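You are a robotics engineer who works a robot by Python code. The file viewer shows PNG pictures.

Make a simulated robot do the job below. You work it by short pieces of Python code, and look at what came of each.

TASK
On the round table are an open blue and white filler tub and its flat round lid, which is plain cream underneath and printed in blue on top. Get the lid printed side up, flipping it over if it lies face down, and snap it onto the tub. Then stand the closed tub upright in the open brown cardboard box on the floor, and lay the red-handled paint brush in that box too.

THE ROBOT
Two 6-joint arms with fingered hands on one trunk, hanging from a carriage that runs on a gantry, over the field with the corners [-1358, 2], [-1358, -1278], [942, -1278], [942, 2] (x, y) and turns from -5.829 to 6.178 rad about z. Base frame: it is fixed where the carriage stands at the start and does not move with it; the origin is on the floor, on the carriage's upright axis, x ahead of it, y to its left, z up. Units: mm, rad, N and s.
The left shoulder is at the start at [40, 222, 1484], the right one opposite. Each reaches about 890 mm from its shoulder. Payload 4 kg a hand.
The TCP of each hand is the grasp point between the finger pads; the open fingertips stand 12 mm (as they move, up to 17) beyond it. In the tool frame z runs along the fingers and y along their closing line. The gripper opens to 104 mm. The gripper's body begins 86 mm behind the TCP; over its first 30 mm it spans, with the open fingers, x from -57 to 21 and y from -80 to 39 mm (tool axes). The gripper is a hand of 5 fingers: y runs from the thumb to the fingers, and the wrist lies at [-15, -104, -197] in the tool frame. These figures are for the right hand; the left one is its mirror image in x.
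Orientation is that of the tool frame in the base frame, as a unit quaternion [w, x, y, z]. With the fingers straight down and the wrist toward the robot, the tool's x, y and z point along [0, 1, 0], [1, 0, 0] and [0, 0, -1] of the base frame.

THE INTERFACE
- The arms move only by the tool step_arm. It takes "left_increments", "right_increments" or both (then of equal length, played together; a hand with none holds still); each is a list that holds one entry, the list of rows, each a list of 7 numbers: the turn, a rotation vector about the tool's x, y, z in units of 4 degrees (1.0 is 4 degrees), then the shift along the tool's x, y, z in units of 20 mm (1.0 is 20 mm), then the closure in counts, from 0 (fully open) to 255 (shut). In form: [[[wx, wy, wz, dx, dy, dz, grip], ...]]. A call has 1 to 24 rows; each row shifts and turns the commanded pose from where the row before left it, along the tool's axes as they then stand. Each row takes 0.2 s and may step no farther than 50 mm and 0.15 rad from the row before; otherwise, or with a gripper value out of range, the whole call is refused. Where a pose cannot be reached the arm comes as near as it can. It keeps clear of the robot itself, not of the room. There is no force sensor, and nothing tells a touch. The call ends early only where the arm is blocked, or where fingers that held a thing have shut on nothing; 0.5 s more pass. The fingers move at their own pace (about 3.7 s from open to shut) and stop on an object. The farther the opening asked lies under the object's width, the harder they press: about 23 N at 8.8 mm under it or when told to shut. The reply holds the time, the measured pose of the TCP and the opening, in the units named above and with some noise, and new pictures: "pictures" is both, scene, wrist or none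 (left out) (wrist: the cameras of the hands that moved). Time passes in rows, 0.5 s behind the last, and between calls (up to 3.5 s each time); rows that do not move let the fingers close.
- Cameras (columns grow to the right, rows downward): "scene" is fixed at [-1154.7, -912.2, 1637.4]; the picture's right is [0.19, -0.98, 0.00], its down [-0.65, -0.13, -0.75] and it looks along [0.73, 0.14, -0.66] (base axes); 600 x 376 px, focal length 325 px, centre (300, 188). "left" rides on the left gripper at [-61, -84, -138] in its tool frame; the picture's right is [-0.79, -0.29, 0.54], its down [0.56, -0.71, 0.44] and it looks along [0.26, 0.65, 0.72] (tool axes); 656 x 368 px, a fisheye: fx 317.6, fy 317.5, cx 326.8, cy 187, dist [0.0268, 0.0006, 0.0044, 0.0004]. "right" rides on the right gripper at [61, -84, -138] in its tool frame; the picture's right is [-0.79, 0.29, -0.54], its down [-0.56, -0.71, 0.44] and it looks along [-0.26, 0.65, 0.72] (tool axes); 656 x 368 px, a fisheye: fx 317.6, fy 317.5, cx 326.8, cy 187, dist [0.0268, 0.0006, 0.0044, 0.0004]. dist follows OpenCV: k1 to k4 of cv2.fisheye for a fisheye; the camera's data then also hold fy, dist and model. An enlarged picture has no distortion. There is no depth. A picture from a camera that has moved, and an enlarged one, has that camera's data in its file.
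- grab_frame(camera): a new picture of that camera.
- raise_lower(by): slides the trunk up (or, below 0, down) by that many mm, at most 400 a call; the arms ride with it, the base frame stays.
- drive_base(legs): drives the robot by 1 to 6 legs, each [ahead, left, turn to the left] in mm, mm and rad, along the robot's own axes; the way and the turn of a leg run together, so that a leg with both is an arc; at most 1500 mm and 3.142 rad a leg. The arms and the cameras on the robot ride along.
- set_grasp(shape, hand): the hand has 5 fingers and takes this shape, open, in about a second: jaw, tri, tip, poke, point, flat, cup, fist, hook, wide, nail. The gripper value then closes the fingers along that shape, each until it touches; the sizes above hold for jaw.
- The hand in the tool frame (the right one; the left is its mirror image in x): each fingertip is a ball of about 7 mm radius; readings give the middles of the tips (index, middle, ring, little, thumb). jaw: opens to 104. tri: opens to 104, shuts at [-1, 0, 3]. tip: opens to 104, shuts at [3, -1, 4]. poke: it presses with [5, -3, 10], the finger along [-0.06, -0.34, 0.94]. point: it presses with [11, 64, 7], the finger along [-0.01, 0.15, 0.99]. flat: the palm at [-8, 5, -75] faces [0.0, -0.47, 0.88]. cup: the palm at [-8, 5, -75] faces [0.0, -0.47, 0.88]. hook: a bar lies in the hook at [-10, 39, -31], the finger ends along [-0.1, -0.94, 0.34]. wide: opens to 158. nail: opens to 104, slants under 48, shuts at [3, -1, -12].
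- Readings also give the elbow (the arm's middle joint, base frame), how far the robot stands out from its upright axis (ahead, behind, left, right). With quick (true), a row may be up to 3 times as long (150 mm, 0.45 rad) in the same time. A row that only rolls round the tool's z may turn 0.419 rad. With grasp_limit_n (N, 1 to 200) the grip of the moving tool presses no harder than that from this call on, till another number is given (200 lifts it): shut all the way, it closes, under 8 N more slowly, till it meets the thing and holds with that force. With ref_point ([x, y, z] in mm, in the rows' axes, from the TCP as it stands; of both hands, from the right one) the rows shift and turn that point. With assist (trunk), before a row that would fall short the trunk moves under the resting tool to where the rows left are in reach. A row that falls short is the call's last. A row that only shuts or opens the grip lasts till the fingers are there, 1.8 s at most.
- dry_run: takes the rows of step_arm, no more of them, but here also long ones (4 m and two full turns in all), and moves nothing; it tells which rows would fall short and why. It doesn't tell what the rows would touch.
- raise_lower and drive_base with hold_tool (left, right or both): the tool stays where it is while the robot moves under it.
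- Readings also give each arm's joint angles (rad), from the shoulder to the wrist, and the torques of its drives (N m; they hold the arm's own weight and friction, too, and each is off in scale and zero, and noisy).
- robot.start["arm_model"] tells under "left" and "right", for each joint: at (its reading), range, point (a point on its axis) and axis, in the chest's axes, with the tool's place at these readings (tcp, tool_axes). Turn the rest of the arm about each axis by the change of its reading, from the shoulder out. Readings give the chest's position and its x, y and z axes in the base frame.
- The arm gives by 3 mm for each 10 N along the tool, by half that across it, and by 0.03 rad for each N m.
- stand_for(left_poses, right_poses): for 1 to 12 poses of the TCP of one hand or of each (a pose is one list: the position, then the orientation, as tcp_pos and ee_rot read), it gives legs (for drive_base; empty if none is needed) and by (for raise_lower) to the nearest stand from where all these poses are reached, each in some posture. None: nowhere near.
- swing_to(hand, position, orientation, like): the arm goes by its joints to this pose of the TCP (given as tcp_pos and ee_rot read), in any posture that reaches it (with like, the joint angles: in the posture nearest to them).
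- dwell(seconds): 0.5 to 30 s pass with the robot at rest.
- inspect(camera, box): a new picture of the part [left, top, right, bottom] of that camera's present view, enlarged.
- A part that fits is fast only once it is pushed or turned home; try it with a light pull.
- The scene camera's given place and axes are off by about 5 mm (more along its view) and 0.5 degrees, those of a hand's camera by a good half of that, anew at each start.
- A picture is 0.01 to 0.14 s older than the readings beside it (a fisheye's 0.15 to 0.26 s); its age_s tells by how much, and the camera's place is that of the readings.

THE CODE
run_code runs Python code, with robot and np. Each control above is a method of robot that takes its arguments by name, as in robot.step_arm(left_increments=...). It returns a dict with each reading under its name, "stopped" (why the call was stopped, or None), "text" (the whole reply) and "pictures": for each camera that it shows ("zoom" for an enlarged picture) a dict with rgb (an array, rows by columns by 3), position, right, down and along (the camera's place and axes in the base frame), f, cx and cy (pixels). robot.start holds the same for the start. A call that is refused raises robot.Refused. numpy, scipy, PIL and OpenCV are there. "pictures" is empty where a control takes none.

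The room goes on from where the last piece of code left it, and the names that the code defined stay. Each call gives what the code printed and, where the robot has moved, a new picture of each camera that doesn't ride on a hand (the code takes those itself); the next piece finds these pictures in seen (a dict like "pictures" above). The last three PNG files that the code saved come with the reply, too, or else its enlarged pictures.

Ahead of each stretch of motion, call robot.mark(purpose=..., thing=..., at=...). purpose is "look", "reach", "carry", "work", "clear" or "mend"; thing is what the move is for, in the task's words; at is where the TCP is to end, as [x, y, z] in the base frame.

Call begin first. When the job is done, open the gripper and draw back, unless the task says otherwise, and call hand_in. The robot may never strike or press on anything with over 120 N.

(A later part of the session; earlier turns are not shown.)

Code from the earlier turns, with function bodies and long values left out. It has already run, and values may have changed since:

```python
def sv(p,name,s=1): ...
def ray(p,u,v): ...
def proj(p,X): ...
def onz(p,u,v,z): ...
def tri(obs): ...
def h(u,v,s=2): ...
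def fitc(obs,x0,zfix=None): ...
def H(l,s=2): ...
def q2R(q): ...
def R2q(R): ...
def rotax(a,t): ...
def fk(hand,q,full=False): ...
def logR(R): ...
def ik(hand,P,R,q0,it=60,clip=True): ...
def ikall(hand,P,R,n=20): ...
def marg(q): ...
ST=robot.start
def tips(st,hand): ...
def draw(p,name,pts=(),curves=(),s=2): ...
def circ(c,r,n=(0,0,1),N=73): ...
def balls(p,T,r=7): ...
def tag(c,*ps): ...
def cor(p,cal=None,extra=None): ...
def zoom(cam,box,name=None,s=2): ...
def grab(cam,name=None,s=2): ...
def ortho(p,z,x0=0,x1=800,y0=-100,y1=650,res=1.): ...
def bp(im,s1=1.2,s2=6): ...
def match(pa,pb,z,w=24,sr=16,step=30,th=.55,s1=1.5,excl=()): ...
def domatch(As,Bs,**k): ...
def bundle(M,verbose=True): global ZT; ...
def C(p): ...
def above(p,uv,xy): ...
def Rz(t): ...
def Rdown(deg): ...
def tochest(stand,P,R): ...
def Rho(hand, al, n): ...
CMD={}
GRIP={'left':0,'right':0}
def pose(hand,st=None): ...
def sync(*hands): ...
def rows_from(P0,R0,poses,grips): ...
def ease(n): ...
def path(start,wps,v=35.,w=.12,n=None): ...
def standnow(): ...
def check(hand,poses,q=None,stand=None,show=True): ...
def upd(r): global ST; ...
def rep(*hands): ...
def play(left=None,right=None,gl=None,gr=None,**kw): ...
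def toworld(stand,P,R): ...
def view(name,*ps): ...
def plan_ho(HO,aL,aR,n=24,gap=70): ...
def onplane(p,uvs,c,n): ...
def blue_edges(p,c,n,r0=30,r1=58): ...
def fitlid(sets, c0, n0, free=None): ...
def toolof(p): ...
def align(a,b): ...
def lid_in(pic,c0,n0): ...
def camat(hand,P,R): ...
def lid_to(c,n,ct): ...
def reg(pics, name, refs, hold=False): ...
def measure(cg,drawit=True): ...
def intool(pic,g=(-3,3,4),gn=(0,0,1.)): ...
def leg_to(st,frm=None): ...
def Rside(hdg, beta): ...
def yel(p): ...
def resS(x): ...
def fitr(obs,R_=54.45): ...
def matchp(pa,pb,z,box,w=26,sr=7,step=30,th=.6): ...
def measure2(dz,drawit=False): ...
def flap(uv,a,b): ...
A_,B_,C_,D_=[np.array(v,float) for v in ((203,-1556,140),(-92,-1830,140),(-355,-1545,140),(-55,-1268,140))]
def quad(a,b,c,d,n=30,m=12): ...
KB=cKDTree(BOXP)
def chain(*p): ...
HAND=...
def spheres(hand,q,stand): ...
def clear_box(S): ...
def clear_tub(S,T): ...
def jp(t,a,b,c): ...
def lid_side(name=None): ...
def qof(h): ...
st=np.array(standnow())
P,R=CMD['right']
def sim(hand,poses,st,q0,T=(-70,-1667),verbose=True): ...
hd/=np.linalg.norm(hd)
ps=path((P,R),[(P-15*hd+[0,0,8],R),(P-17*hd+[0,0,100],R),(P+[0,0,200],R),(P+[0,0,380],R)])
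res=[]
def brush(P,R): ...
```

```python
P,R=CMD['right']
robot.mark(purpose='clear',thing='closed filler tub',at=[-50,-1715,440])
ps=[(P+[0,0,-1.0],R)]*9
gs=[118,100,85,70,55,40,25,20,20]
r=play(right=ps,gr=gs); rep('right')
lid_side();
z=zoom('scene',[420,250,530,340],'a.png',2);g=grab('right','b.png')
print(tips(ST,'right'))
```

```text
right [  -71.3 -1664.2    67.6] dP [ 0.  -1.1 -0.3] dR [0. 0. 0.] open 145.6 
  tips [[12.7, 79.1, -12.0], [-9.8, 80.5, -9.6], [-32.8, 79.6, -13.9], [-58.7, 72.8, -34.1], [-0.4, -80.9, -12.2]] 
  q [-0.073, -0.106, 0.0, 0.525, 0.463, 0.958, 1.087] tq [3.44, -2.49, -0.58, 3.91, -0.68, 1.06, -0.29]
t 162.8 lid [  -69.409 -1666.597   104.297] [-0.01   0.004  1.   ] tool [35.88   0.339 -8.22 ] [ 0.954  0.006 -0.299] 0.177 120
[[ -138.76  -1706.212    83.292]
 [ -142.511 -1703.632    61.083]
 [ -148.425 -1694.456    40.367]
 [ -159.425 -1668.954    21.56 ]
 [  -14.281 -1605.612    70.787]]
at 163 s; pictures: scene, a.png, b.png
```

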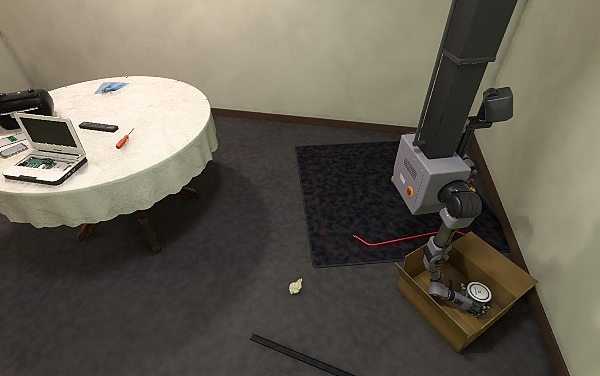

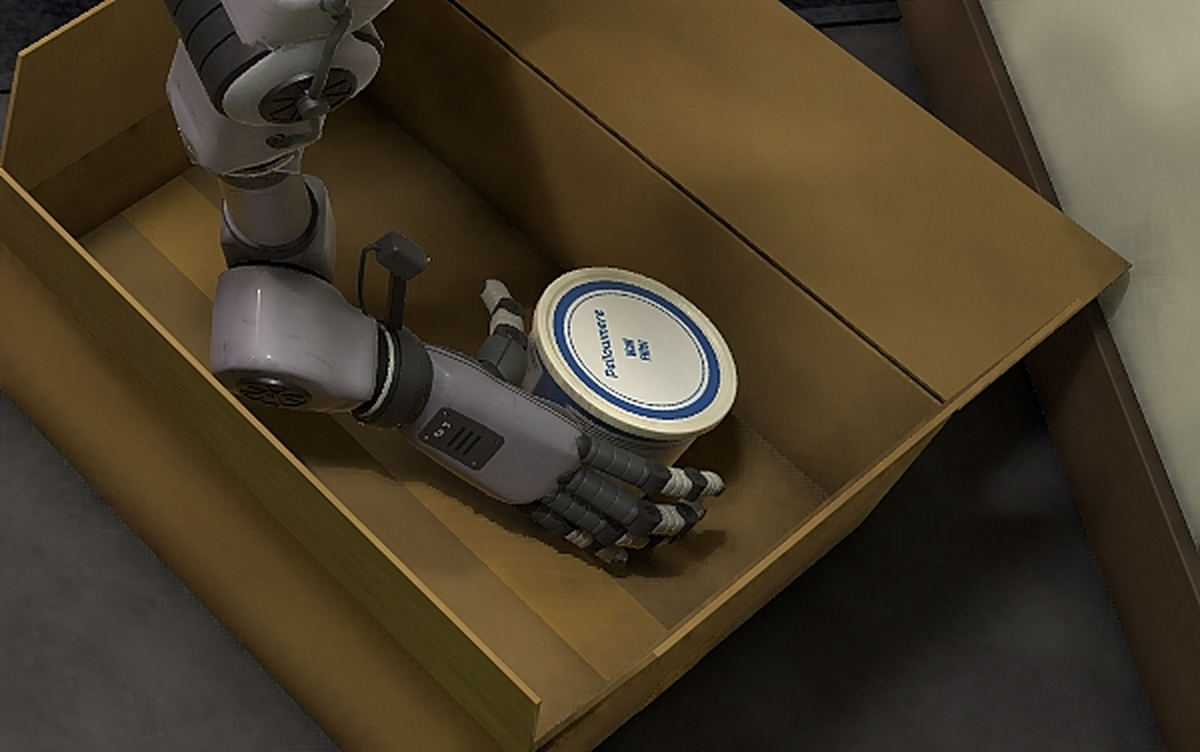

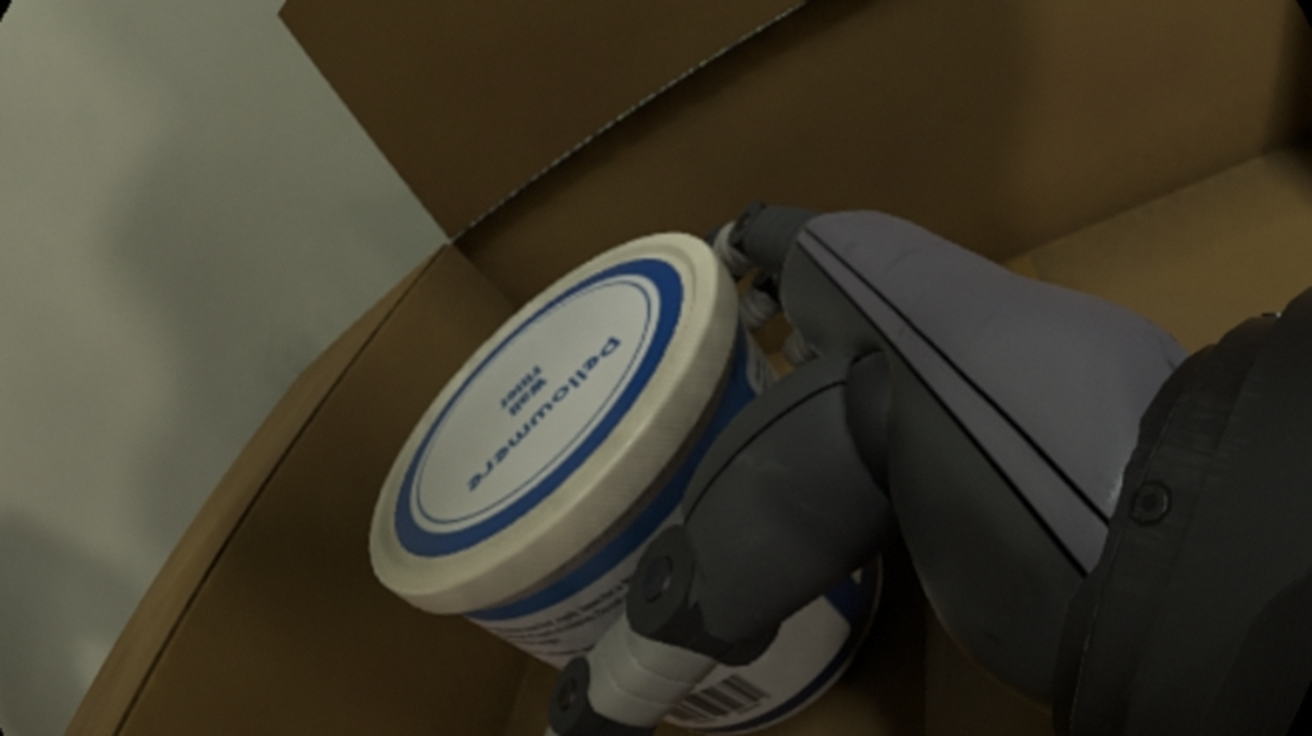

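```python
TUB=(-69.4,-1666.6);st=np.array(standnow());P,R=CMD['right'];sd=R[:,1]
for b in (8,12,16,20):
    for s_ in (-8,-4,0,4):
        o=-b*hd+s_*sd
        ps=[(P+o+[0,0,d],R) for d in range(0,150,6)]
        out=sim('right',ps,st,ST['right_joint angles'],TUB,False)
        print(b,s_,round(min(x[1] for x in out)),round(min(x[2] for x in out),1))
o=-15*hd
fw=np.array([np.cos(st[3]),np.sin(st[3]),0])
ps=[(P+o*.35+[0,0,1],R),(P+o*.85+[0,0,4],R),(P+o+[0,0,12],R)]
ps+=path(ps[-1],[(P+o+[0,0,95],R),(P+20*fw+[0,0,210],R),(P+70*fw+[0,0,370],R)])
sim('right',ps,st,ST['right_joint angles'],TUB);
print(robot.dry_run(right_increments=[rows_from(P,R,ps,[20]*len(ps))])['text'][:400])
```

```text
8 -8 31 -0.5
8 -4 30 2.9
8 0 29 6.1
8 4 28 3.6
12 -8 29 1.8
12 -4 28 5.1
12 0 27 8.4
12 4 26 6.1
16 -8 27 3.3
16 -4 26 7.0
16 0 25 10.7
16 4 24 8.6
20 -8 24 4.9
20 -4 24 8.6
20 0 23 12.3
20 4 22 10.3
[  -74. -1659.    69.] [-0.1  -0.1   0.    0.56  0.46  0.95  1.08] 0.0 41 10
[  -79. -1653.    72.] [-0.15 -0.1   0.    0.64  0.47  0.92  1.07] 0.0 34 13
[  -80. -1651.    80.] [-0.21 -0.1   0.    0.76  0.48  0.86  1.04] 0.0 32 11
[  -80. -1651.    94.] [-0.28 -0.11  0.    0.93  0.51  0.78  0.98] 0.0 32 10
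[  -80. -1651.   116.] [-0.36 -0.11  0.    1.12  0.56  0.68  0.9 ] 0.0 32 12
[  -80. -1651.   143.] [-0.44 -0.12  0.    1.32  0.63  0.58  0.8 ] 0.0 26 17
[  -80. -1652.   174.] [-0.52 -0.12  0.    1.52  0.75  0.48  0.66] 0.0 27 26
[  -76. -1658.   208.] [-0.58 -0.12  0.    1.71  0.98  0.39  0.42] 0.0 37 45
[  -70. -1670.   243.] [-0.62 -0.07  0.    1.89  1.38  0.34  0.04] 0.0 48 76
[  -64. -1682.   279.] [-0.64 -0.    0.    2.03  1.76  0.36 -0.3 ] 0.0 53 110
[  -60. -1692.   314.] [-0.65  0.06  0.    2.14  2.03  0.42 -0.53] 0.0 54 145
[  -56. -1702.   348.] [-0.64  0.11  0.    2.23  2.21  0.5  -0.68] 0.0 59 179
[  -53. -1711.   378.] [-0.62  0.16  0.    2.31  2.34  0.58 -0.79] 0.0 70 209
[  -50. -1718.   404.] [-0.6   0.2   0.    2.37  2.43  0.66 -0.86] 0.0 85 235
[  -48. -1725.   425.] [-0.57  0.23  0.    2.41  2.49  0.73 -0.91] 0.0 99 256
[  -47. -1729.   438.] [-0.55  0.25  0.    2.44  2.53  0.78 -0.93] 0.0 101 269
every row is in reach
right fingertips at the last pose, as now bent (base frame): [[-115.0, -1772.0, 453.0], [-118.0, -1769.0, 431.0], [-124.0, -1759.0, 410.0], [-136.0, -1735.0, 391.0], [10.0, -1671.0, 441.0]]
at 163 s; pictures: scene
```

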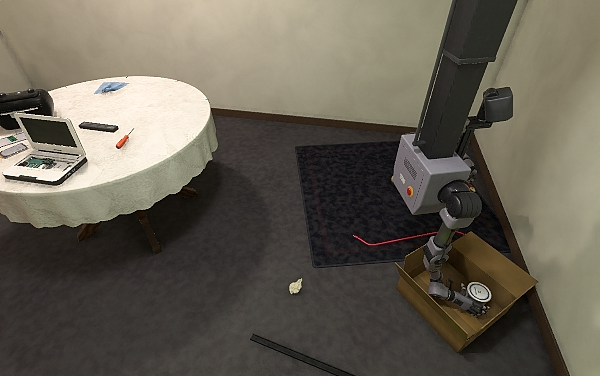

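```python
robot.mark(purpose='clear',thing='closed filler tub',at=[float(x) for x in ps[-1][0]])
r=play(right=ps); rep(); print(standnow())
z=zoom('scene',[380,200,580,365],'a.png',2)
gl=grab('left','b.png')
```

```text
left [  465.9 -1600.9   401.4] dP [-1.3 -0.6  0. ] dR [0. 0. 0.] open 7.7 
  tips [[-6.6, 9.2, -11.8], [10.3, -2.2, -58.3], [26.6, -4.5, -66.2], [43.0, -6.7, -70.4], [-0.1, -13.7, -13.1]] 
  q [0.119, -0.091, 0.0, 2.126, -0.202, -1.597, 0.119] tq [9.72, -1.14, 0.13, 6.63, -0.76, 0.97, -0.02]
right [  -48.3 -1729.3   439.3] dP [-1.233 -0.528  1.4  ] dR [0. 0. 0.] open 145.6 
  tips [[12.7, 79.1, -12.0], [-9.8, 80.5, -9.6], [-32.8, 79.6, -13.9], [-58.7, 72.8, -34.1], [-0.4, -80.9, -12.2]] 
  q [-0.543, 0.257, 0.0, 2.442, 2.531, 0.784, -0.935] tq [1.12, 1.19, -0.98, 7.37, -0.23, -0.93, -0.22]
[48.0, -1255.1, 762.6, np.float64(-1.2173861548110998)]
at 166 s; pictures: scene, a.png, b.png
```

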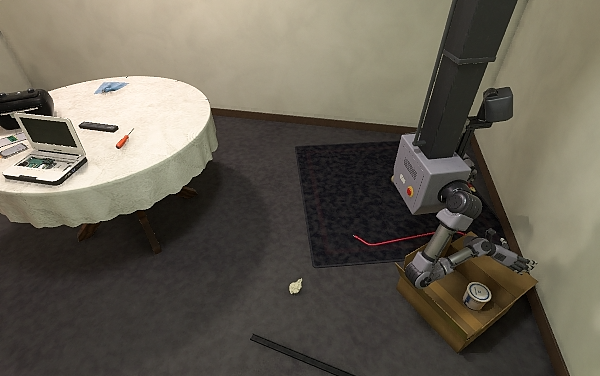

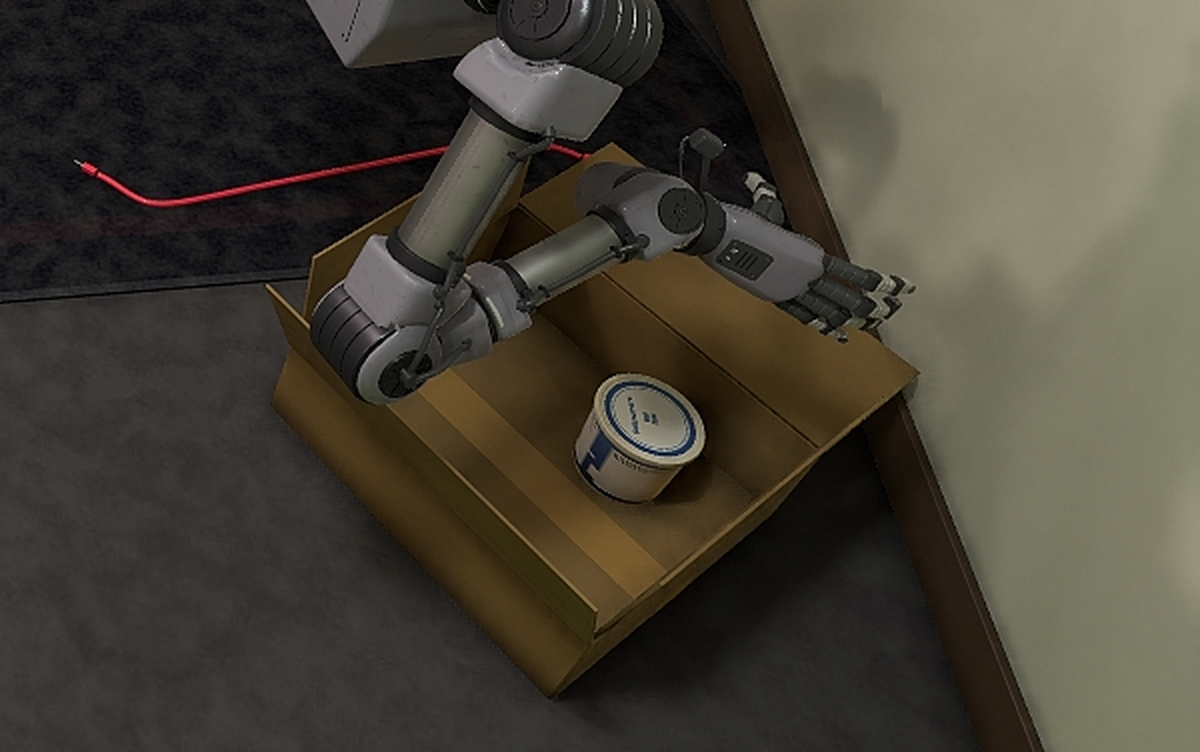

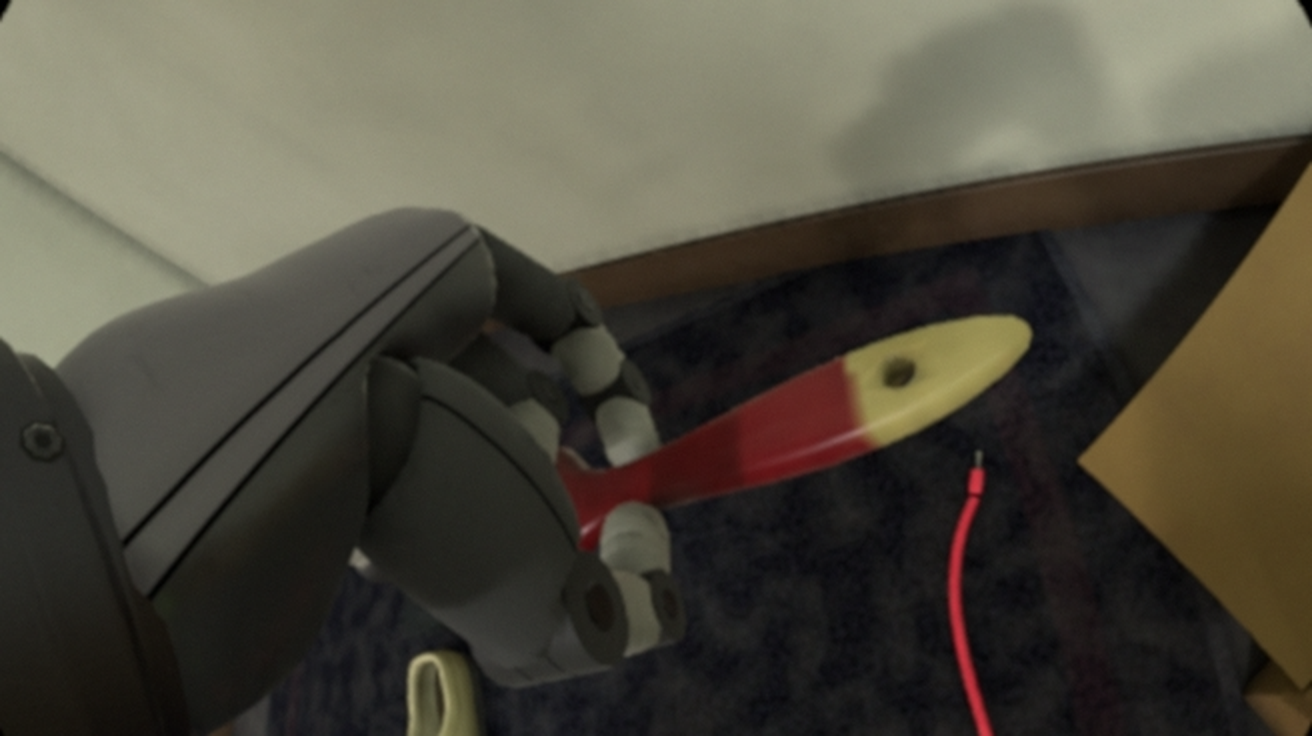

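```python
Pl,Rl=pose('left');p=C(gl)
o_,d_=ray(p,*h(1031,327));o_=Rl.T@(o_-Pl);d_=Rl.T@d_
pin=np.array([-3.5,-2.3,-12.5])
for t in range(120,200,8):
    X=o_+t*d_;print(t,X.round(1),round(np.linalg.norm(X-pin),1))
o2,d2=ray(p,*h(630,484));o2=Rl.T@(o2-Pl);d2=Rl.T@d2;print(o2+d2*(-13-o2[2])/d2[2])
o2,d2=ray(p,*h(352,562));o2=Rl.T@(o2-Pl);d2=Rl.T@d2
for zz in(-13,-5,3,10):print('bristle corner',o2+d2*(zz-o2[2])/d2[2])
z=zoom('left',[140,130,540,350],'a.png',2)
```

```text
120 [-95.1 -35.4 -30.2] 99.0
128 [-97.2 -32.  -23.3] 98.9
136 [-99.3 -28.6 -16.3] 99.4
144 [-101.3  -25.3   -9.4] 100.6
152 [-103.4  -21.9   -2.4] 102.3
160 [-105.5  -18.5    4.5] 104.7
168 [-107.6  -15.2   11.5] 107.6
176 [-109.7  -11.8   18.4] 111.0
184 [-111.7   -8.4   25.4] 114.8
192 [-113.8   -5.    32.3] 119.1
[ -3.228  -3.011 -13.   ]
bristle corner [116.954  32.59  -13.   ]
bristle corner [128.865  40.397  -5.   ]
bristle corner [140.776  48.204   3.   ]
bristle corner [151.198  55.034  10.   ]
at 166 s; pictures: a.png
```

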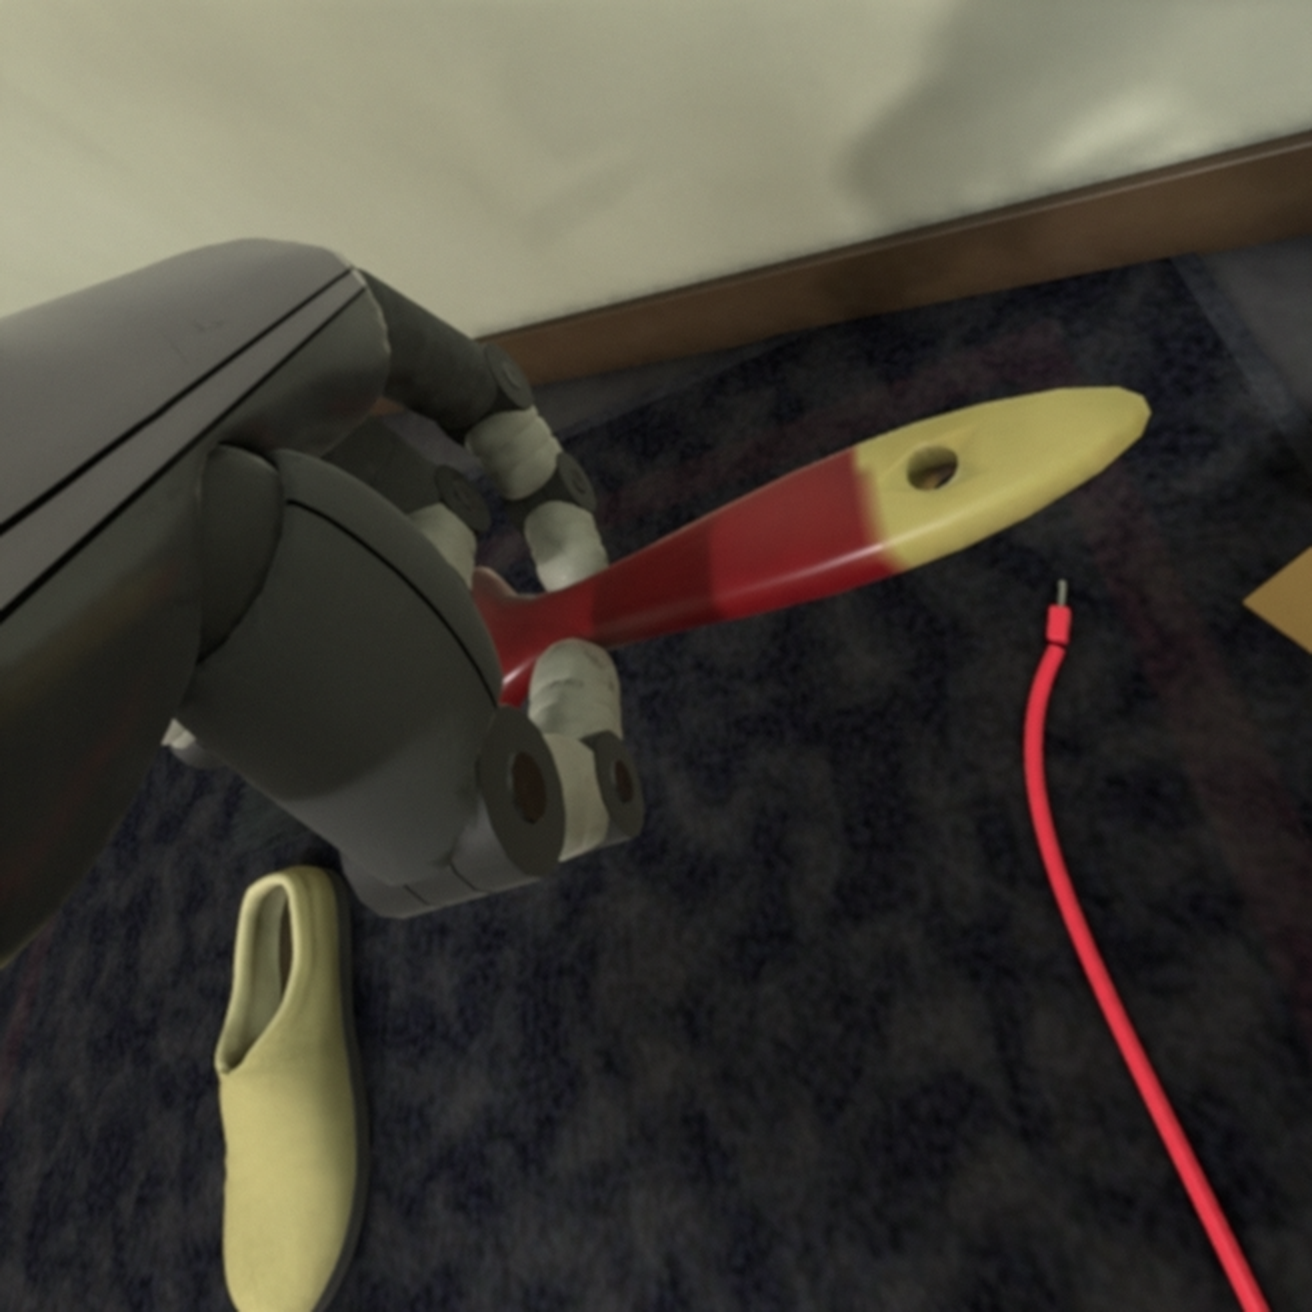

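```python
HW=HAND.copy()
# nail-shaped hand (right-hand coordinates, mirrored for the left)
HN=np.vstack([chain((6,22,-6,8),(10,42,-30,9)),chain((10,42,-30,9),(10,42,-50,10)),chain((10,42,-50,10),(10,28,-82,12)),
  *[chain((x,28,-45,10),(x,28,-84,12)) for x in(-10,-30,-47)],chain((0,-26,-6,9),(0,-45,-30,11)),chain((0,-45,-30,11),(0,-35,-88,20)),HW[-9:]])
def sph(hand,q,s):
    global HAND
    HAND=HN if hand=='left' else HW
    S=spheres(hand,q,s);HAND=HW;return S
ax_=np.array([np.cos(.262),np.sin(.262),0]);ay_=np.array([-np.sin(.262),np.cos(.262),0])
BR=np.array([[*(pin+t*ax_),11] for t in np.linspace(-92,10,6)]+[[*(pin+t*ax_+s*18*ay_),9] for t in np.linspace(30,112,5) for s in(-1,1)])
def brush(P,R): return np.c_[P+BR[:,:3]@R.T,BR[:,3]]
def evalp(x,full=False):
    bx,by,hdg,tx,ty,yaw=x;s=np.array([bx,max(by,-1262),762.6,np.radians(hdg)]);Rw=Rdown(hdg+yaw);q=np.array([-.3,0,0,1.3,.3,-.5,-.3]);cs=[];pen=0;qs=[]
    for zz in (0,50,100,150,210,280):
        Pw=np.array([tx,ty,zz]);q,e=ik('left',*tochest(s,Pw,Rw),q);qs.append(q)
        pen+=1000*e+300*max(0,-.12-q[1])+150*max(0,q[5]+.3)
        S=sph('left',q,s);B=brush(Pw,Rw);B[:,2]=np.maximum(B[:,2],60)
        cs.append((clear_box(S),clear_tub(S,TUB),clear_box(B),clear_tub(B,TUB)))
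    if full:return np.round(np.min(cs,0)),np.round(qs[0],2),np.round(qs[-1],2),pen
    return -np.min(cs)+pen+.04*abs(hdg+70)+.04*abs(yaw-12)+.01*np.hypot(bx-48,by+1255)
from scipy.optimize import minimize
for x0 in ([-345,-1255,-90,-70,-1500,-20],[-380,-1255,-70,-20,-1530,-20],[-300,-1150,-100,-70,-1520,0],[-100,-1150,-130,-110,-1520,0],[-400,-1255,-65,-10,-1520,10]):
    x0=np.array(x0,float)
    r_=minimize(evalp,x0,method='Nelder-Mead',options=dict(maxfev=350,initial_simplex=np.vstack([x0,x0+np.diag([30,30,8,15,-15,8])])))
    print(r_.x.round(),round(r_.fun,1),evalp(r_.x,True))
```

```text
[ -443. -1270.   -94.   -75. -1519.    -9.] -37.1 (array([44., 44., 69., 44.]), array([-0.38,  0.31,  0.  ,  1.22,  1.03, -0.3 , -0.87]), array([-1.15,  1.1 ,  0.  ,  2.12, -0.4 , -0.39,  1.32]), 0.0)
[ -379. -1289.   -84.   -16. -1539.    -5.] -23.5 (array([29., 29., 54., 62.]), array([-0.2 ,  0.15,  0.  ,  1.12,  0.5 , -0.3 , -0.44]), array([-0.58,  0.42,  0.  ,  2.24,  0.22, -0.99,  0.21]), 0.0)
[ -330. -1099.   -84.   -55. -1532.   -28.] -25.8 (array([32., 32., 74., 32.]), array([ 0.34,  0.04,  0.  ,  0.55,  0.84, -0.44, -1.19]), array([-0.  ,  0.02,  0.  ,  1.92,  0.32, -1.34, -0.47]), 0.0)
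[   18. -1203.  -145.  -107. -1572.   -10.] 13.5 (array([ 4., -9., 82., -9.]), array([-0.23, -0.04,  0.  ,  1.16,  0.27, -0.31, -0.43]), array([-0.48, -0.12,  0.  ,  2.29,  0.06, -1.18, -0.27]), 0.0)
[ -409. -1255.   -79.     7. -1555.    -2.] -27.2 (array([33., 33., 33., 51.]), array([-0.02,  0.16,  0.  ,  0.93,  0.52, -0.3 , -0.43]), array([-0.37,  0.41,  0.  ,  2.11,  0.27, -1.07,  0.19]), 0.0)
at 166 s; pictures: none, as the robot has not moved
```

```python
res=[]
for hdg in (-70,-78,-86,-94):
  for cx,cy in ((470,275),(440,290),(420,320),(440,340),(400,275),(380,320)):
    for wy,tx,ty in ((-103,-74,-1519),(-110,-68,-1522),(-103,-62,-1519),(-96,-60,-1517)):
        b=np.array([tx,ty,0])-Rz(np.radians(hdg))@[cx,cy,0]
        x=[b[0],b[1],hdg,tx,ty,wy-hdg];f=evalp(x,True);res.append((f[0].min()-f[3],np.round(x),cx,cy,f))
res.sort(key=lambda x:-x[0])
for x in res[:14]:print(x)
```

```text
(np.float64(27.0), array([ -310., -1034.,   -94.,   -68., -1522.,   -16.]), 470, 275, (array([27., 39., 73., 36.]), array([ 0.37,  0.08,  0.  ,  0.48,  0.85, -0.33, -1.03]), array([-0.02,  0.12,  0.  ,  1.9 ,  0.28, -1.25, -0.24]), 0.0))
(np.float64(27.0), array([ -376., -1059.,   -94.,   -68., -1522.,   -16.]), 440, 340, (array([27., 39., 73., 36.]), array([ 0.28,  0.2 ,  0.  ,  0.59,  1.01, -0.42, -1.13]), array([-0.13,  0.39,  0.  ,  1.95,  0.49, -1.15, -0.14]), 0.0))
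(np.float64(26.0), array([ -327., -1063.,   -94.,   -68., -1522.,   -16.]), 440, 290, (array([26., 39., 73., 36.]), array([ 0.21,  0.1 ,  0.  ,  0.72,  0.74, -0.39, -0.89]), array([-0.11,  0.2 ,  0.  ,  1.98,  0.33, -1.23, -0.2 ]), 0.0))
(np.float64(25.0), array([ -358., -1081.,   -94.,   -68., -1522.,   -16.]), 420, 320, (array([25., 39., 73., 36.]), array([ 0.15,  0.16,  0.  ,  0.79,  0.83, -0.42, -0.94]), array([-0.19,  0.34,  0.  ,  2.02,  0.43, -1.17, -0.14]), 0.0))
(np.float64(21.0), array([ -499., -1274.,   -70.,   -68., -1522.,   -40.]), 380, 320, (array([21., 39., 73., 36.]), array([ 0.18,  0.23,  0.  ,  0.75,  1.11, -0.7 , -1.49]), array([-0.23,  0.52,  0.  ,  2.05,  0.81, -1.18, -0.5 ]), 0.0))
(np.float64(21.0), array([ -468., -1178.,   -78.,   -68., -1522.,   -32.]), 420, 320, (array([21., 39., 73., 36.]), array([ 0.26,  0.22,  0.  ,  0.63,  1.11, -0.6 , -1.42]), array([-0.16,  0.45,  0.  ,  1.99,  0.69, -1.19, -0.4 ]), 0.0))
(np.float64(21.0), array([ -417., -1125.,   -86.,   -68., -1522.,   -24.]), 420, 320, (array([21., 39., 73., 36.]), array([ 0.19,  0.19,  0.  ,  0.73,  0.99, -0.51, -1.19]), array([-0.18,  0.4 ,  0.  ,  2.01,  0.56, -1.17, -0.26]), 0.0))
(np.float64(21.0), array([ -414., -1165.,   -86.,   -68., -1522.,   -24.]), 380, 320, (array([21., 39., 73., 36.]), array([ 0.04,  0.2 ,  0.  ,  0.93,  0.94, -0.52, -1.09]), array([-0.32,  0.46,  0.  ,  2.11,  0.56, -1.11, -0.21]), 0.0))
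(np.float64(20.0), array([ -460., -1217.,   -78.,   -68., -1522.,   -32.]), 380, 320, (array([20., 39., 73., 36.]), array([ 0.08,  0.22,  0.  ,  0.88,  1.04, -0.61, -1.29]), array([-0.3 ,  0.52,  0.  ,  2.1 ,  0.7 , -1.11, -0.34]), 0.0))
(np.float64(20.0), array([ -361., -1121.,   -94.,   -68., -1522.,   -16.]), 380, 320, (array([20., 39., 73., 36.]), array([ 0.  ,  0.17,  0.  ,  0.96,  0.78, -0.43, -0.86]), array([-0.33,  0.39,  0.  ,  2.12,  0.43, -1.11, -0.08]), 0.0))
(np.float64(19.0), array([ -388., -1103.,   -86.,   -68., -1522.,   -24.]), 440, 290, (array([19., 39., 73., 36.]), array([ 0.25,  0.13,  0.  ,  0.67,  0.92, -0.48, -1.15]), array([-0.1 ,  0.25,  0.  ,  1.97,  0.46, -1.25, -0.32]), 0.0))
(np.float64(18.0), array([ -443., -1152.,   -78.,   -68., -1522.,   -32.]), 440, 290, (array([18., 39., 73., 36.]), array([ 0.33,  0.16,  0.  ,  0.56,  1.06, -0.56, -1.41]), array([-0.08,  0.3 ,  0.  ,  1.96,  0.59, -1.27, -0.44]), 0.0))
(np.float64(18.0), array([ -370., -1142.,   -86.,   -68., -1522.,   -24.]), 400, 275, (array([18., 39., 73., 36.]), array([ 0.07,  0.11,  0.  ,  0.91,  0.78, -0.49, -1.  ]), array([-0.22,  0.22,  0.  ,  2.09,  0.42, -1.24, -0.31]), 0.0))
(np.float64(16.0), array([ -370., -1056.,   -94.,   -62., -1519.,    -9.]), 440, 340, (array([16., 42., 78., 50.]), array([ 0.24,  0.17,  0.  ,  0.65,  0.82, -0.34, -0.85]), array([-0.14,  0.34,  0.  ,  1.96,  0.37, -1.15, -0.03]), 0.0))
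at 166 s; pictures: none, as the robot has not moved
```

```python
hdg=-98;tgt=np.array([-72,-1524,0.]);b=tgt-Rz(np.radians(hdg))@[445,290,0];S2=np.array([b[0],b[1],762.6,np.radians(hdg)]);print(S2)
st=np.array(standnow());leg=leg_to(S2);print(leg)
ql=np.array(ST['left_joint angles']);qr=np.array(ST['right_joint angles'])
Pc,Rc=tochest(st,*pose('left'))
for f in np.linspace(0,1,9):
    th=leg[2]*f;d=Rz(st[3]+th/2)@np.array([leg[0]*f,leg[1]*f,0])*np.sinc(th/2/np.pi);s=st+[d[0],d[1],0,th]
    SL=sph('left',ql,s);SR=sph('right',qr,s);B=brush(*toworld(s,Pc,Rc))
    print(s.round(2),round(clear_box(SL)),round(clear_box(SR)),round(clear_box(B)),'ymin',round(min(SL[:,1].min(),SR[:,1].min(),B[:,1].min())),'xmin',round(SR[:,0].min()))
def simL(poses,s,q):
    for Pw,Rw in poses:
        q,e=ik('left',*tochest(s,Pw,Rw),q);S=sph('left',q,s);B=brush(Pw,Rw);B[:,2]=np.maximum(B[:,2],60)
        d,i=KB.query(S[:,:3]);k=np.argmin(d-S[:,3])
        print(Pw.round(),q.round(2),round(e,3),round(clear_box(S)),round(clear_tub(S,TUB)),round(clear_box(B)),round(clear_tub(B,TUB)),S[k].round(),np.round(KB.data[i[k]]))
RB=Rdown(-110)
ps=path(toworld(S2,Pc,Rc),[(tgt+[-3,-14,260],RB),(tgt+[0,-3,110],RB),(tgt+[0,0,0],RB)])
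simL(ps,S2,ql)
```

```text
[ -297.246 -1042.971   762.6      -1.71 ]
[-250.2797765458666, -323.914271684375, -0.4930365121433431]
[   48.   -1255.1    762.6     -1.22] 188 101 214 ymin -1773 xmin -280
[   -0.31 -1238.27   762.6     -1.28] 161 97 172 ymin -1746 xmin -328
[  -47.49 -1218.49   762.6     -1.34] 137 98 150 ymin -1714 xmin -374
[  -93.37 -1195.85   762.6     -1.4 ] 117 108 142 ymin -1677 xmin -417
[ -137.76 -1170.42   762.6     -1.46] 102 114 133 ymin -1652 xmin -458
[ -180.51 -1142.31   762.6     -1.53] 92 114 130 ymin -1643 xmin -495
[ -221.44 -1111.62   762.6     -1.59] 82 130 141 ymin -1629 xmin -560
[ -260.4  -1078.46   762.6     -1.65] 56 144 165 ymin -1611 xmin -623
[ -297.25 -1042.97   762.6     -1.71] 49 189 187 ymin -1589 xmin -683
[  -90. -1545.   388.] [ 0.09 -0.06  0.    2.12 -0.15 -1.56  0.11] 0.0 49 273 183 278 [ -110. -1170.   423.    64.] [ -122. -1197.   314.]
[  -87. -1544.   367.] [ 0.05 -0.01  0.    2.09 -0.07 -1.49  0.09] 0.0 53 253 173 257 [  -93. -1159.   420.    64.] [ -122. -1197.   314.]
[  -83. -1543.   341.] [ 0.    0.04  0.    2.05  0.02 -1.41  0.05] 0.0 62 228 163 231 [  -73. -1147.   419.    64.] [ -122. -1197.   314.]
[  -79. -1541.   310.] [-0.03  0.09  0.    1.99  0.11 -1.31 -0.02] 0.0 75 198 156 200 [  -54. -1137.   419.    64.] [ -122. -1197.   314.]
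[  -76. -1539.   276.] [-0.06  0.13  0.    1.91  0.21 -1.21 -0.12] 0.0 76 166 141 166 [  -54. -1233.   419.    54.] [ -122. -1197.   314.]
[  -74. -1537.   239.] [-0.07  0.14  0.    1.82  0.26 -1.11 -0.19] 0.0 68 132 122 130 [  -50. -1228.   408.    54.] [ -122. -1197.   314.]
[  -73. -1533.   201.] [-0.08  0.13  0.    1.71  0.26 -0.99 -0.23] 0.0 56 100 102 94 [  -52. -1223.   395.    54.] [ -122. -1197.   314.]
[  -72. -1530.   163.] [-0.07  0.11  0.    1.58  0.28 -0.88 -0.27] 0.0 46 73 83 61 [  -54. -1222.   384.    54.] [ -122. -1197.   314.]
[  -72. -1528.   127.] [-0.05  0.1   0.    1.44  0.3  -0.77 -0.32] 0.0 37 54 74 35 [  -57. -1224.   372.    54.] [ -122. -1197.   314.]
[  -72. -1526.    92.] [-0.01  0.09  0.    1.29  0.33 -0.66 -0.37] 0.0 31 40 73 30 [  -60. -1230.   363.    54.] [ -122. -1197.   314.]
[  -72. -1525.    61.] [ 0.04  0.09  0.    1.14  0.38 -0.56 -0.44] 0.0 25 35 73 37 [  -63. -1240.   355.    54.] [  -46. -1257.   280.]
[  -72. -1525.    35.] [ 0.1   0.08  0.    0.98  0.45 -0.47 -0.53] 0.0 20 35 72 38 [  -66. -1252.   351.    54.] [  -46. -1257.   280.]
[  -72. -1524.    14.] [ 0.16  0.08  0.    0.83  0.54 -0.4  -0.63] 0.0 19 36 72 39 [  -67. -1267.   349.    54.] [  -46. -1257.   280.]
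[  -72. -1524.    -0.] [ 0.22  0.09  0.    0.7   0.65 -0.34 -0.76] 0.0 24 40 72 39 [  -67. -1281.   351.    54.] [  -46. -1257.   280.]
at 166 s; pictures: none, as the robot has not moved
```

```python
def mk(x,n=None):
    bx,by,hdg,tx,ty,wy,ox,oy=x;s=np.array([bx,max(by,-1258),762.6,np.radians(hdg)]);RB=Rdown(wy);t=np.array([tx,ty,0.])
    return s,path(toworld(s,Pc,Rc),[(t+[ox,oy,220],RB),(t+[ox*.12,oy*.12,100],RB),(t,RB)],n=n)
def ev(x,full=False):
    s,ps=mk(x,12);q=ql.copy();cs=[];pen=0
    for Pw,Rw in ps:
        q,e=ik('left',*tochest(s,Pw,Rw),q);pen+=1000*e+300*max(0,-.12-q[1])+150*max(0,q[5]+.3)
        S=sph('left',q,s);B=brush(Pw,Rw);B[:,2]=np.maximum(B[:,2],60)
        cs.append((clear_box(S),clear_tub(S,TUB),clear_box(B),clear_tub(B,TUB)))
    if full:return np.round(np.min(cs,0)),pen
    return -np.min(cs)+pen+.04*abs(x[2]+70)+.02*np.hypot(x[0]-48,x[1]+1255)
for x0 in ([-420,-1255,-94,-75,-1519,-104,0,-50],[-340,-1255,-92,-72,-1515,-108,0,-50],[-330,-1180,-100,-72,-1519,-110,0,-40]):
    x0=np.array(x0,float)
    r_=minimize(ev,x0,method='Nelder-Mead',options=dict(maxfev=260,initial_simplex=np.vstack([x0,x0+np.diag([30,30,5,10,-10,5,15,-15])])))
    print(r_.x.round(),round(r_.fun,1),ev(r_.x,True))
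```

```text
[ -427. -1261.   -94.   -72. -1518.  -104.     8.   -55.] -30.1 (array([41., 41., 70., 41.]), 0.0)
[ -469. -1247.   -89.   -69. -1523.  -106.    22.    27.] -29.2 (array([40., 40., 74., 44.]), 0.0)
[ -521. -1191.   -98.   -77. -1513.  -102.    80.   -76.] -30.0 (array([43., 44., 56., 46.]), 0.0)
at 166 s; pictures: none, as the robot has not moved
```

```python
XB=[-425,-1252,-94,-72,-1518,-104,8,-55]
S2,ps=mk(XB);leg=leg_to(S2);print(leg)
for f in np.linspace(0,1,9):
    th=leg[2]*f;d=Rz(st[3]+th/2)@np.array([leg[0]*f,leg[1]*f,0])*np.sinc(th/2/np.pi);s=st+[d[0],d[1],0,th]
    SL=sph('left',ql,s);SR=sph('right',qr,s);B=brush(*toworld(s,Pc,Rc))
    print(s.round(2),round(clear_box(SL)),round(clear_box(SR)),round(clear_box(B)),'ymin',round(min(SL[:,1].min(),SR[:,1].min(),B[:,1].min())),'xmin',round(SR[:,0].min()))
simL(ps,S2,ql)
```

```text
[-70.43957277344174, -471.32434083304025, -0.42322334206357004]
[   48.   -1255.1    762.6     -1.22] 188 101 214 ymin -1773 xmin -280
[  -10.62 -1265.68   762.6     -1.27] 143 95 182 ymin -1775 xmin -339
[  -69.71 -1273.15   762.6     -1.32] 106 114 179 ymin -1772 xmin -397
[ -129.11 -1277.48   762.6     -1.38] 85 131 175 ymin -1765 xmin -454
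[ -188.66 -1278.67   762.6     -1.43] 84 136 183 ymin -1753 xmin -511
[ -248.2  -1276.7    762.6     -1.48] 101 132 175 ymin -1764 xmin -567
[ -307.54 -1271.59   762.6     -1.53] 114 153 133 ymin -1775 xmin -624
[ -366.53 -1263.35   762.6     -1.59] 84 194 115 ymin -1781 xmin -705
[ -425.   -1252.     762.6     -1.64] 63 247 114 ymin -1783 xmin -785
[ -176. -1729.   395.] [ 0.07 -0.04  0.    2.16 -0.14 -1.59  0.13] 0.0 59 282 108 282 [ -223. -1362.   422.    64.] [ -255. -1326.   309.]
[ -163. -1716.   386.] [ 0.01  0.04  0.    2.19 -0.07 -1.56  0.16] 0.0 58 270 100 273 [ -195. -1342.   419.    64.] [ -225. -1296.   310.]
[ -147. -1700.   373.] [-0.08  0.14  0.    2.23  0.03 -1.51  0.2 ] 0.0 61 255 88 259 [ -157. -1315.   421.    64.] [ -194. -1267.   311.]
[ -129. -1681.   357.] [-0.18  0.27  0.    2.25  0.13 -1.41  0.26] 0.0 73 238 80 243 [ -112. -1284.   431.    64.] [ -153. -1227.   313.]
[ -112. -1662.   339.] [-0.3   0.4   0.    2.25  0.21 -1.28  0.31] 0.0 94 220 82 224 [  -66. -1252.   451.    64.] [ -122. -1197.   314.]
[  -95. -1641.   317.] [-0.42  0.52  0.    2.23  0.27 -1.12  0.35] 0.0 113 198 95 202 [ -108. -1683.   347.     9.] [ -184. -1758.   289.]
[  -81. -1621.   292.] [-0.53  0.6   0.    2.19  0.3  -0.96  0.36] 0.0 125 174 115 178 [  -96. -1662.   322.     9.] [ -193. -1748.   289.]
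[  -71. -1602.   266.] [-0.6   0.63  0.    2.13  0.33 -0.82  0.31] 0.0 140 148 137 151 [  -87. -1641.   296.     9.] [ -201. -1736.   275.]
[  -65. -1583.   237.] [-0.64  0.62  0.    2.06  0.37 -0.72  0.21] 0.0 139 120 114 125 [  -15. -1269.   472.    54.] [  -28. -1277.   280.]
[  -64. -1566.   208.] [-0.65  0.57  0.    1.99  0.4  -0.65  0.09] 0.0 127 93 96 97 [  -24. -1256.   460.    54.] [  -37. -1267.   280.]
[  -66. -1549.   176.] [-0.65  0.49  0.    1.91  0.42 -0.59 -0.01] 0.0 100 69 85 69 [  -26. -1452.   373.    50.] [   62. -1375.   280.]
[  -69. -1535.   142.] [-0.63  0.42  0.    1.82  0.45 -0.52 -0.12] 0.0 75 55 85 47 [  -29. -1437.   340.    50.] [   53. -1365.   280.]
[  -71. -1526.   110.] [-0.59  0.37  0.    1.71  0.5  -0.47 -0.24] 0.0 58 43 77 39 [  -31. -1428.   308.    50.] [   44. -1355.   280.]
[  -71. -1523.    81.] [-0.55  0.34  0.    1.6   0.57 -0.42 -0.35] 0.0 50 41 74 43 [  -78. -1245.   395.    54.] [ -122. -1197.   314.]
[  -72. -1520.    54.] [-0.49  0.31  0.    1.49  0.66 -0.38 -0.47] 0.0 42 42 72 50 [  -84. -1254.   382.    54.] [ -132. -1207.   314.]
[  -72. -1519.    31.] [-0.44  0.29  0.    1.39  0.76 -0.35 -0.6 ] 0.0 39 45 70 52 [  -88. -1265.   372.    54.] [ -132. -1207.   314.]
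[  -72. -1518.    13.] [-0.4   0.29  0.    1.3   0.86 -0.33 -0.72] 0.0 39 47 70 52 [  -90. -1275.   364.    54.] [ -142. -1217.   313.]
[  -72. -1518.     0.] [-0.36  0.28  0.    1.23  0.95 -0.31 -0.82] 0.0 40 50 70 52 [  -91. -1283.   358.    54.] [  -46. -1257.   280.]
at 166 s; pictures: none, as the robot has not moved
```

```python
XB=[-430,-1245,-94,-72,-1519,-104,8,-55]
S2,_=mk(XB);leg=leg_to(S2)
robot.mark(purpose='carry',thing='red-handled paint brush',at=[-72,-1519,1])
r=upd(robot.drive_base(legs=[leg]));print(r['stopped']);sync('left','right');rep('left');print(standnow())
z=zoom('scene',[370,190,600,376],'a.png',2)
gl=grab('left');p=C(gl)
rim=np.array([[*x[:2],140] for x in (A_,B_,C_,D_,A_)],float);rimc=np.vstack([np.linspace(a,b,20) for a,b in zip(rim,rim[1:])])
draw(p,'b.png',[],[rimc,circ(np.array([*TUB,112.]),58,np.array([0,0,1.]))],2)
```

```text
None
left [ -186.6 -1730.9   400.8] dP [0. 0. 0.] dR [0. 0. 0.] open 8.1 
  tips [[-6.6, 9.2, -11.8], [10.3, -2.2, -58.3], [26.6, -4.5, -66.2], [43.0, -6.7, -70.4], [0.3, -14.8, -13.4]] 
  q [0.119, -0.091, 0.0, 2.126, -0.204, -1.597, 0.119] tq [9.61, -0.99, 0.16, 6.56, -0.7, 0.94, 0.0]
[-432.6, -1246.7, 762.8, np.float64(-1.6275262560433315)]
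at 170 s; pictures: scene, a.png, b.png
```

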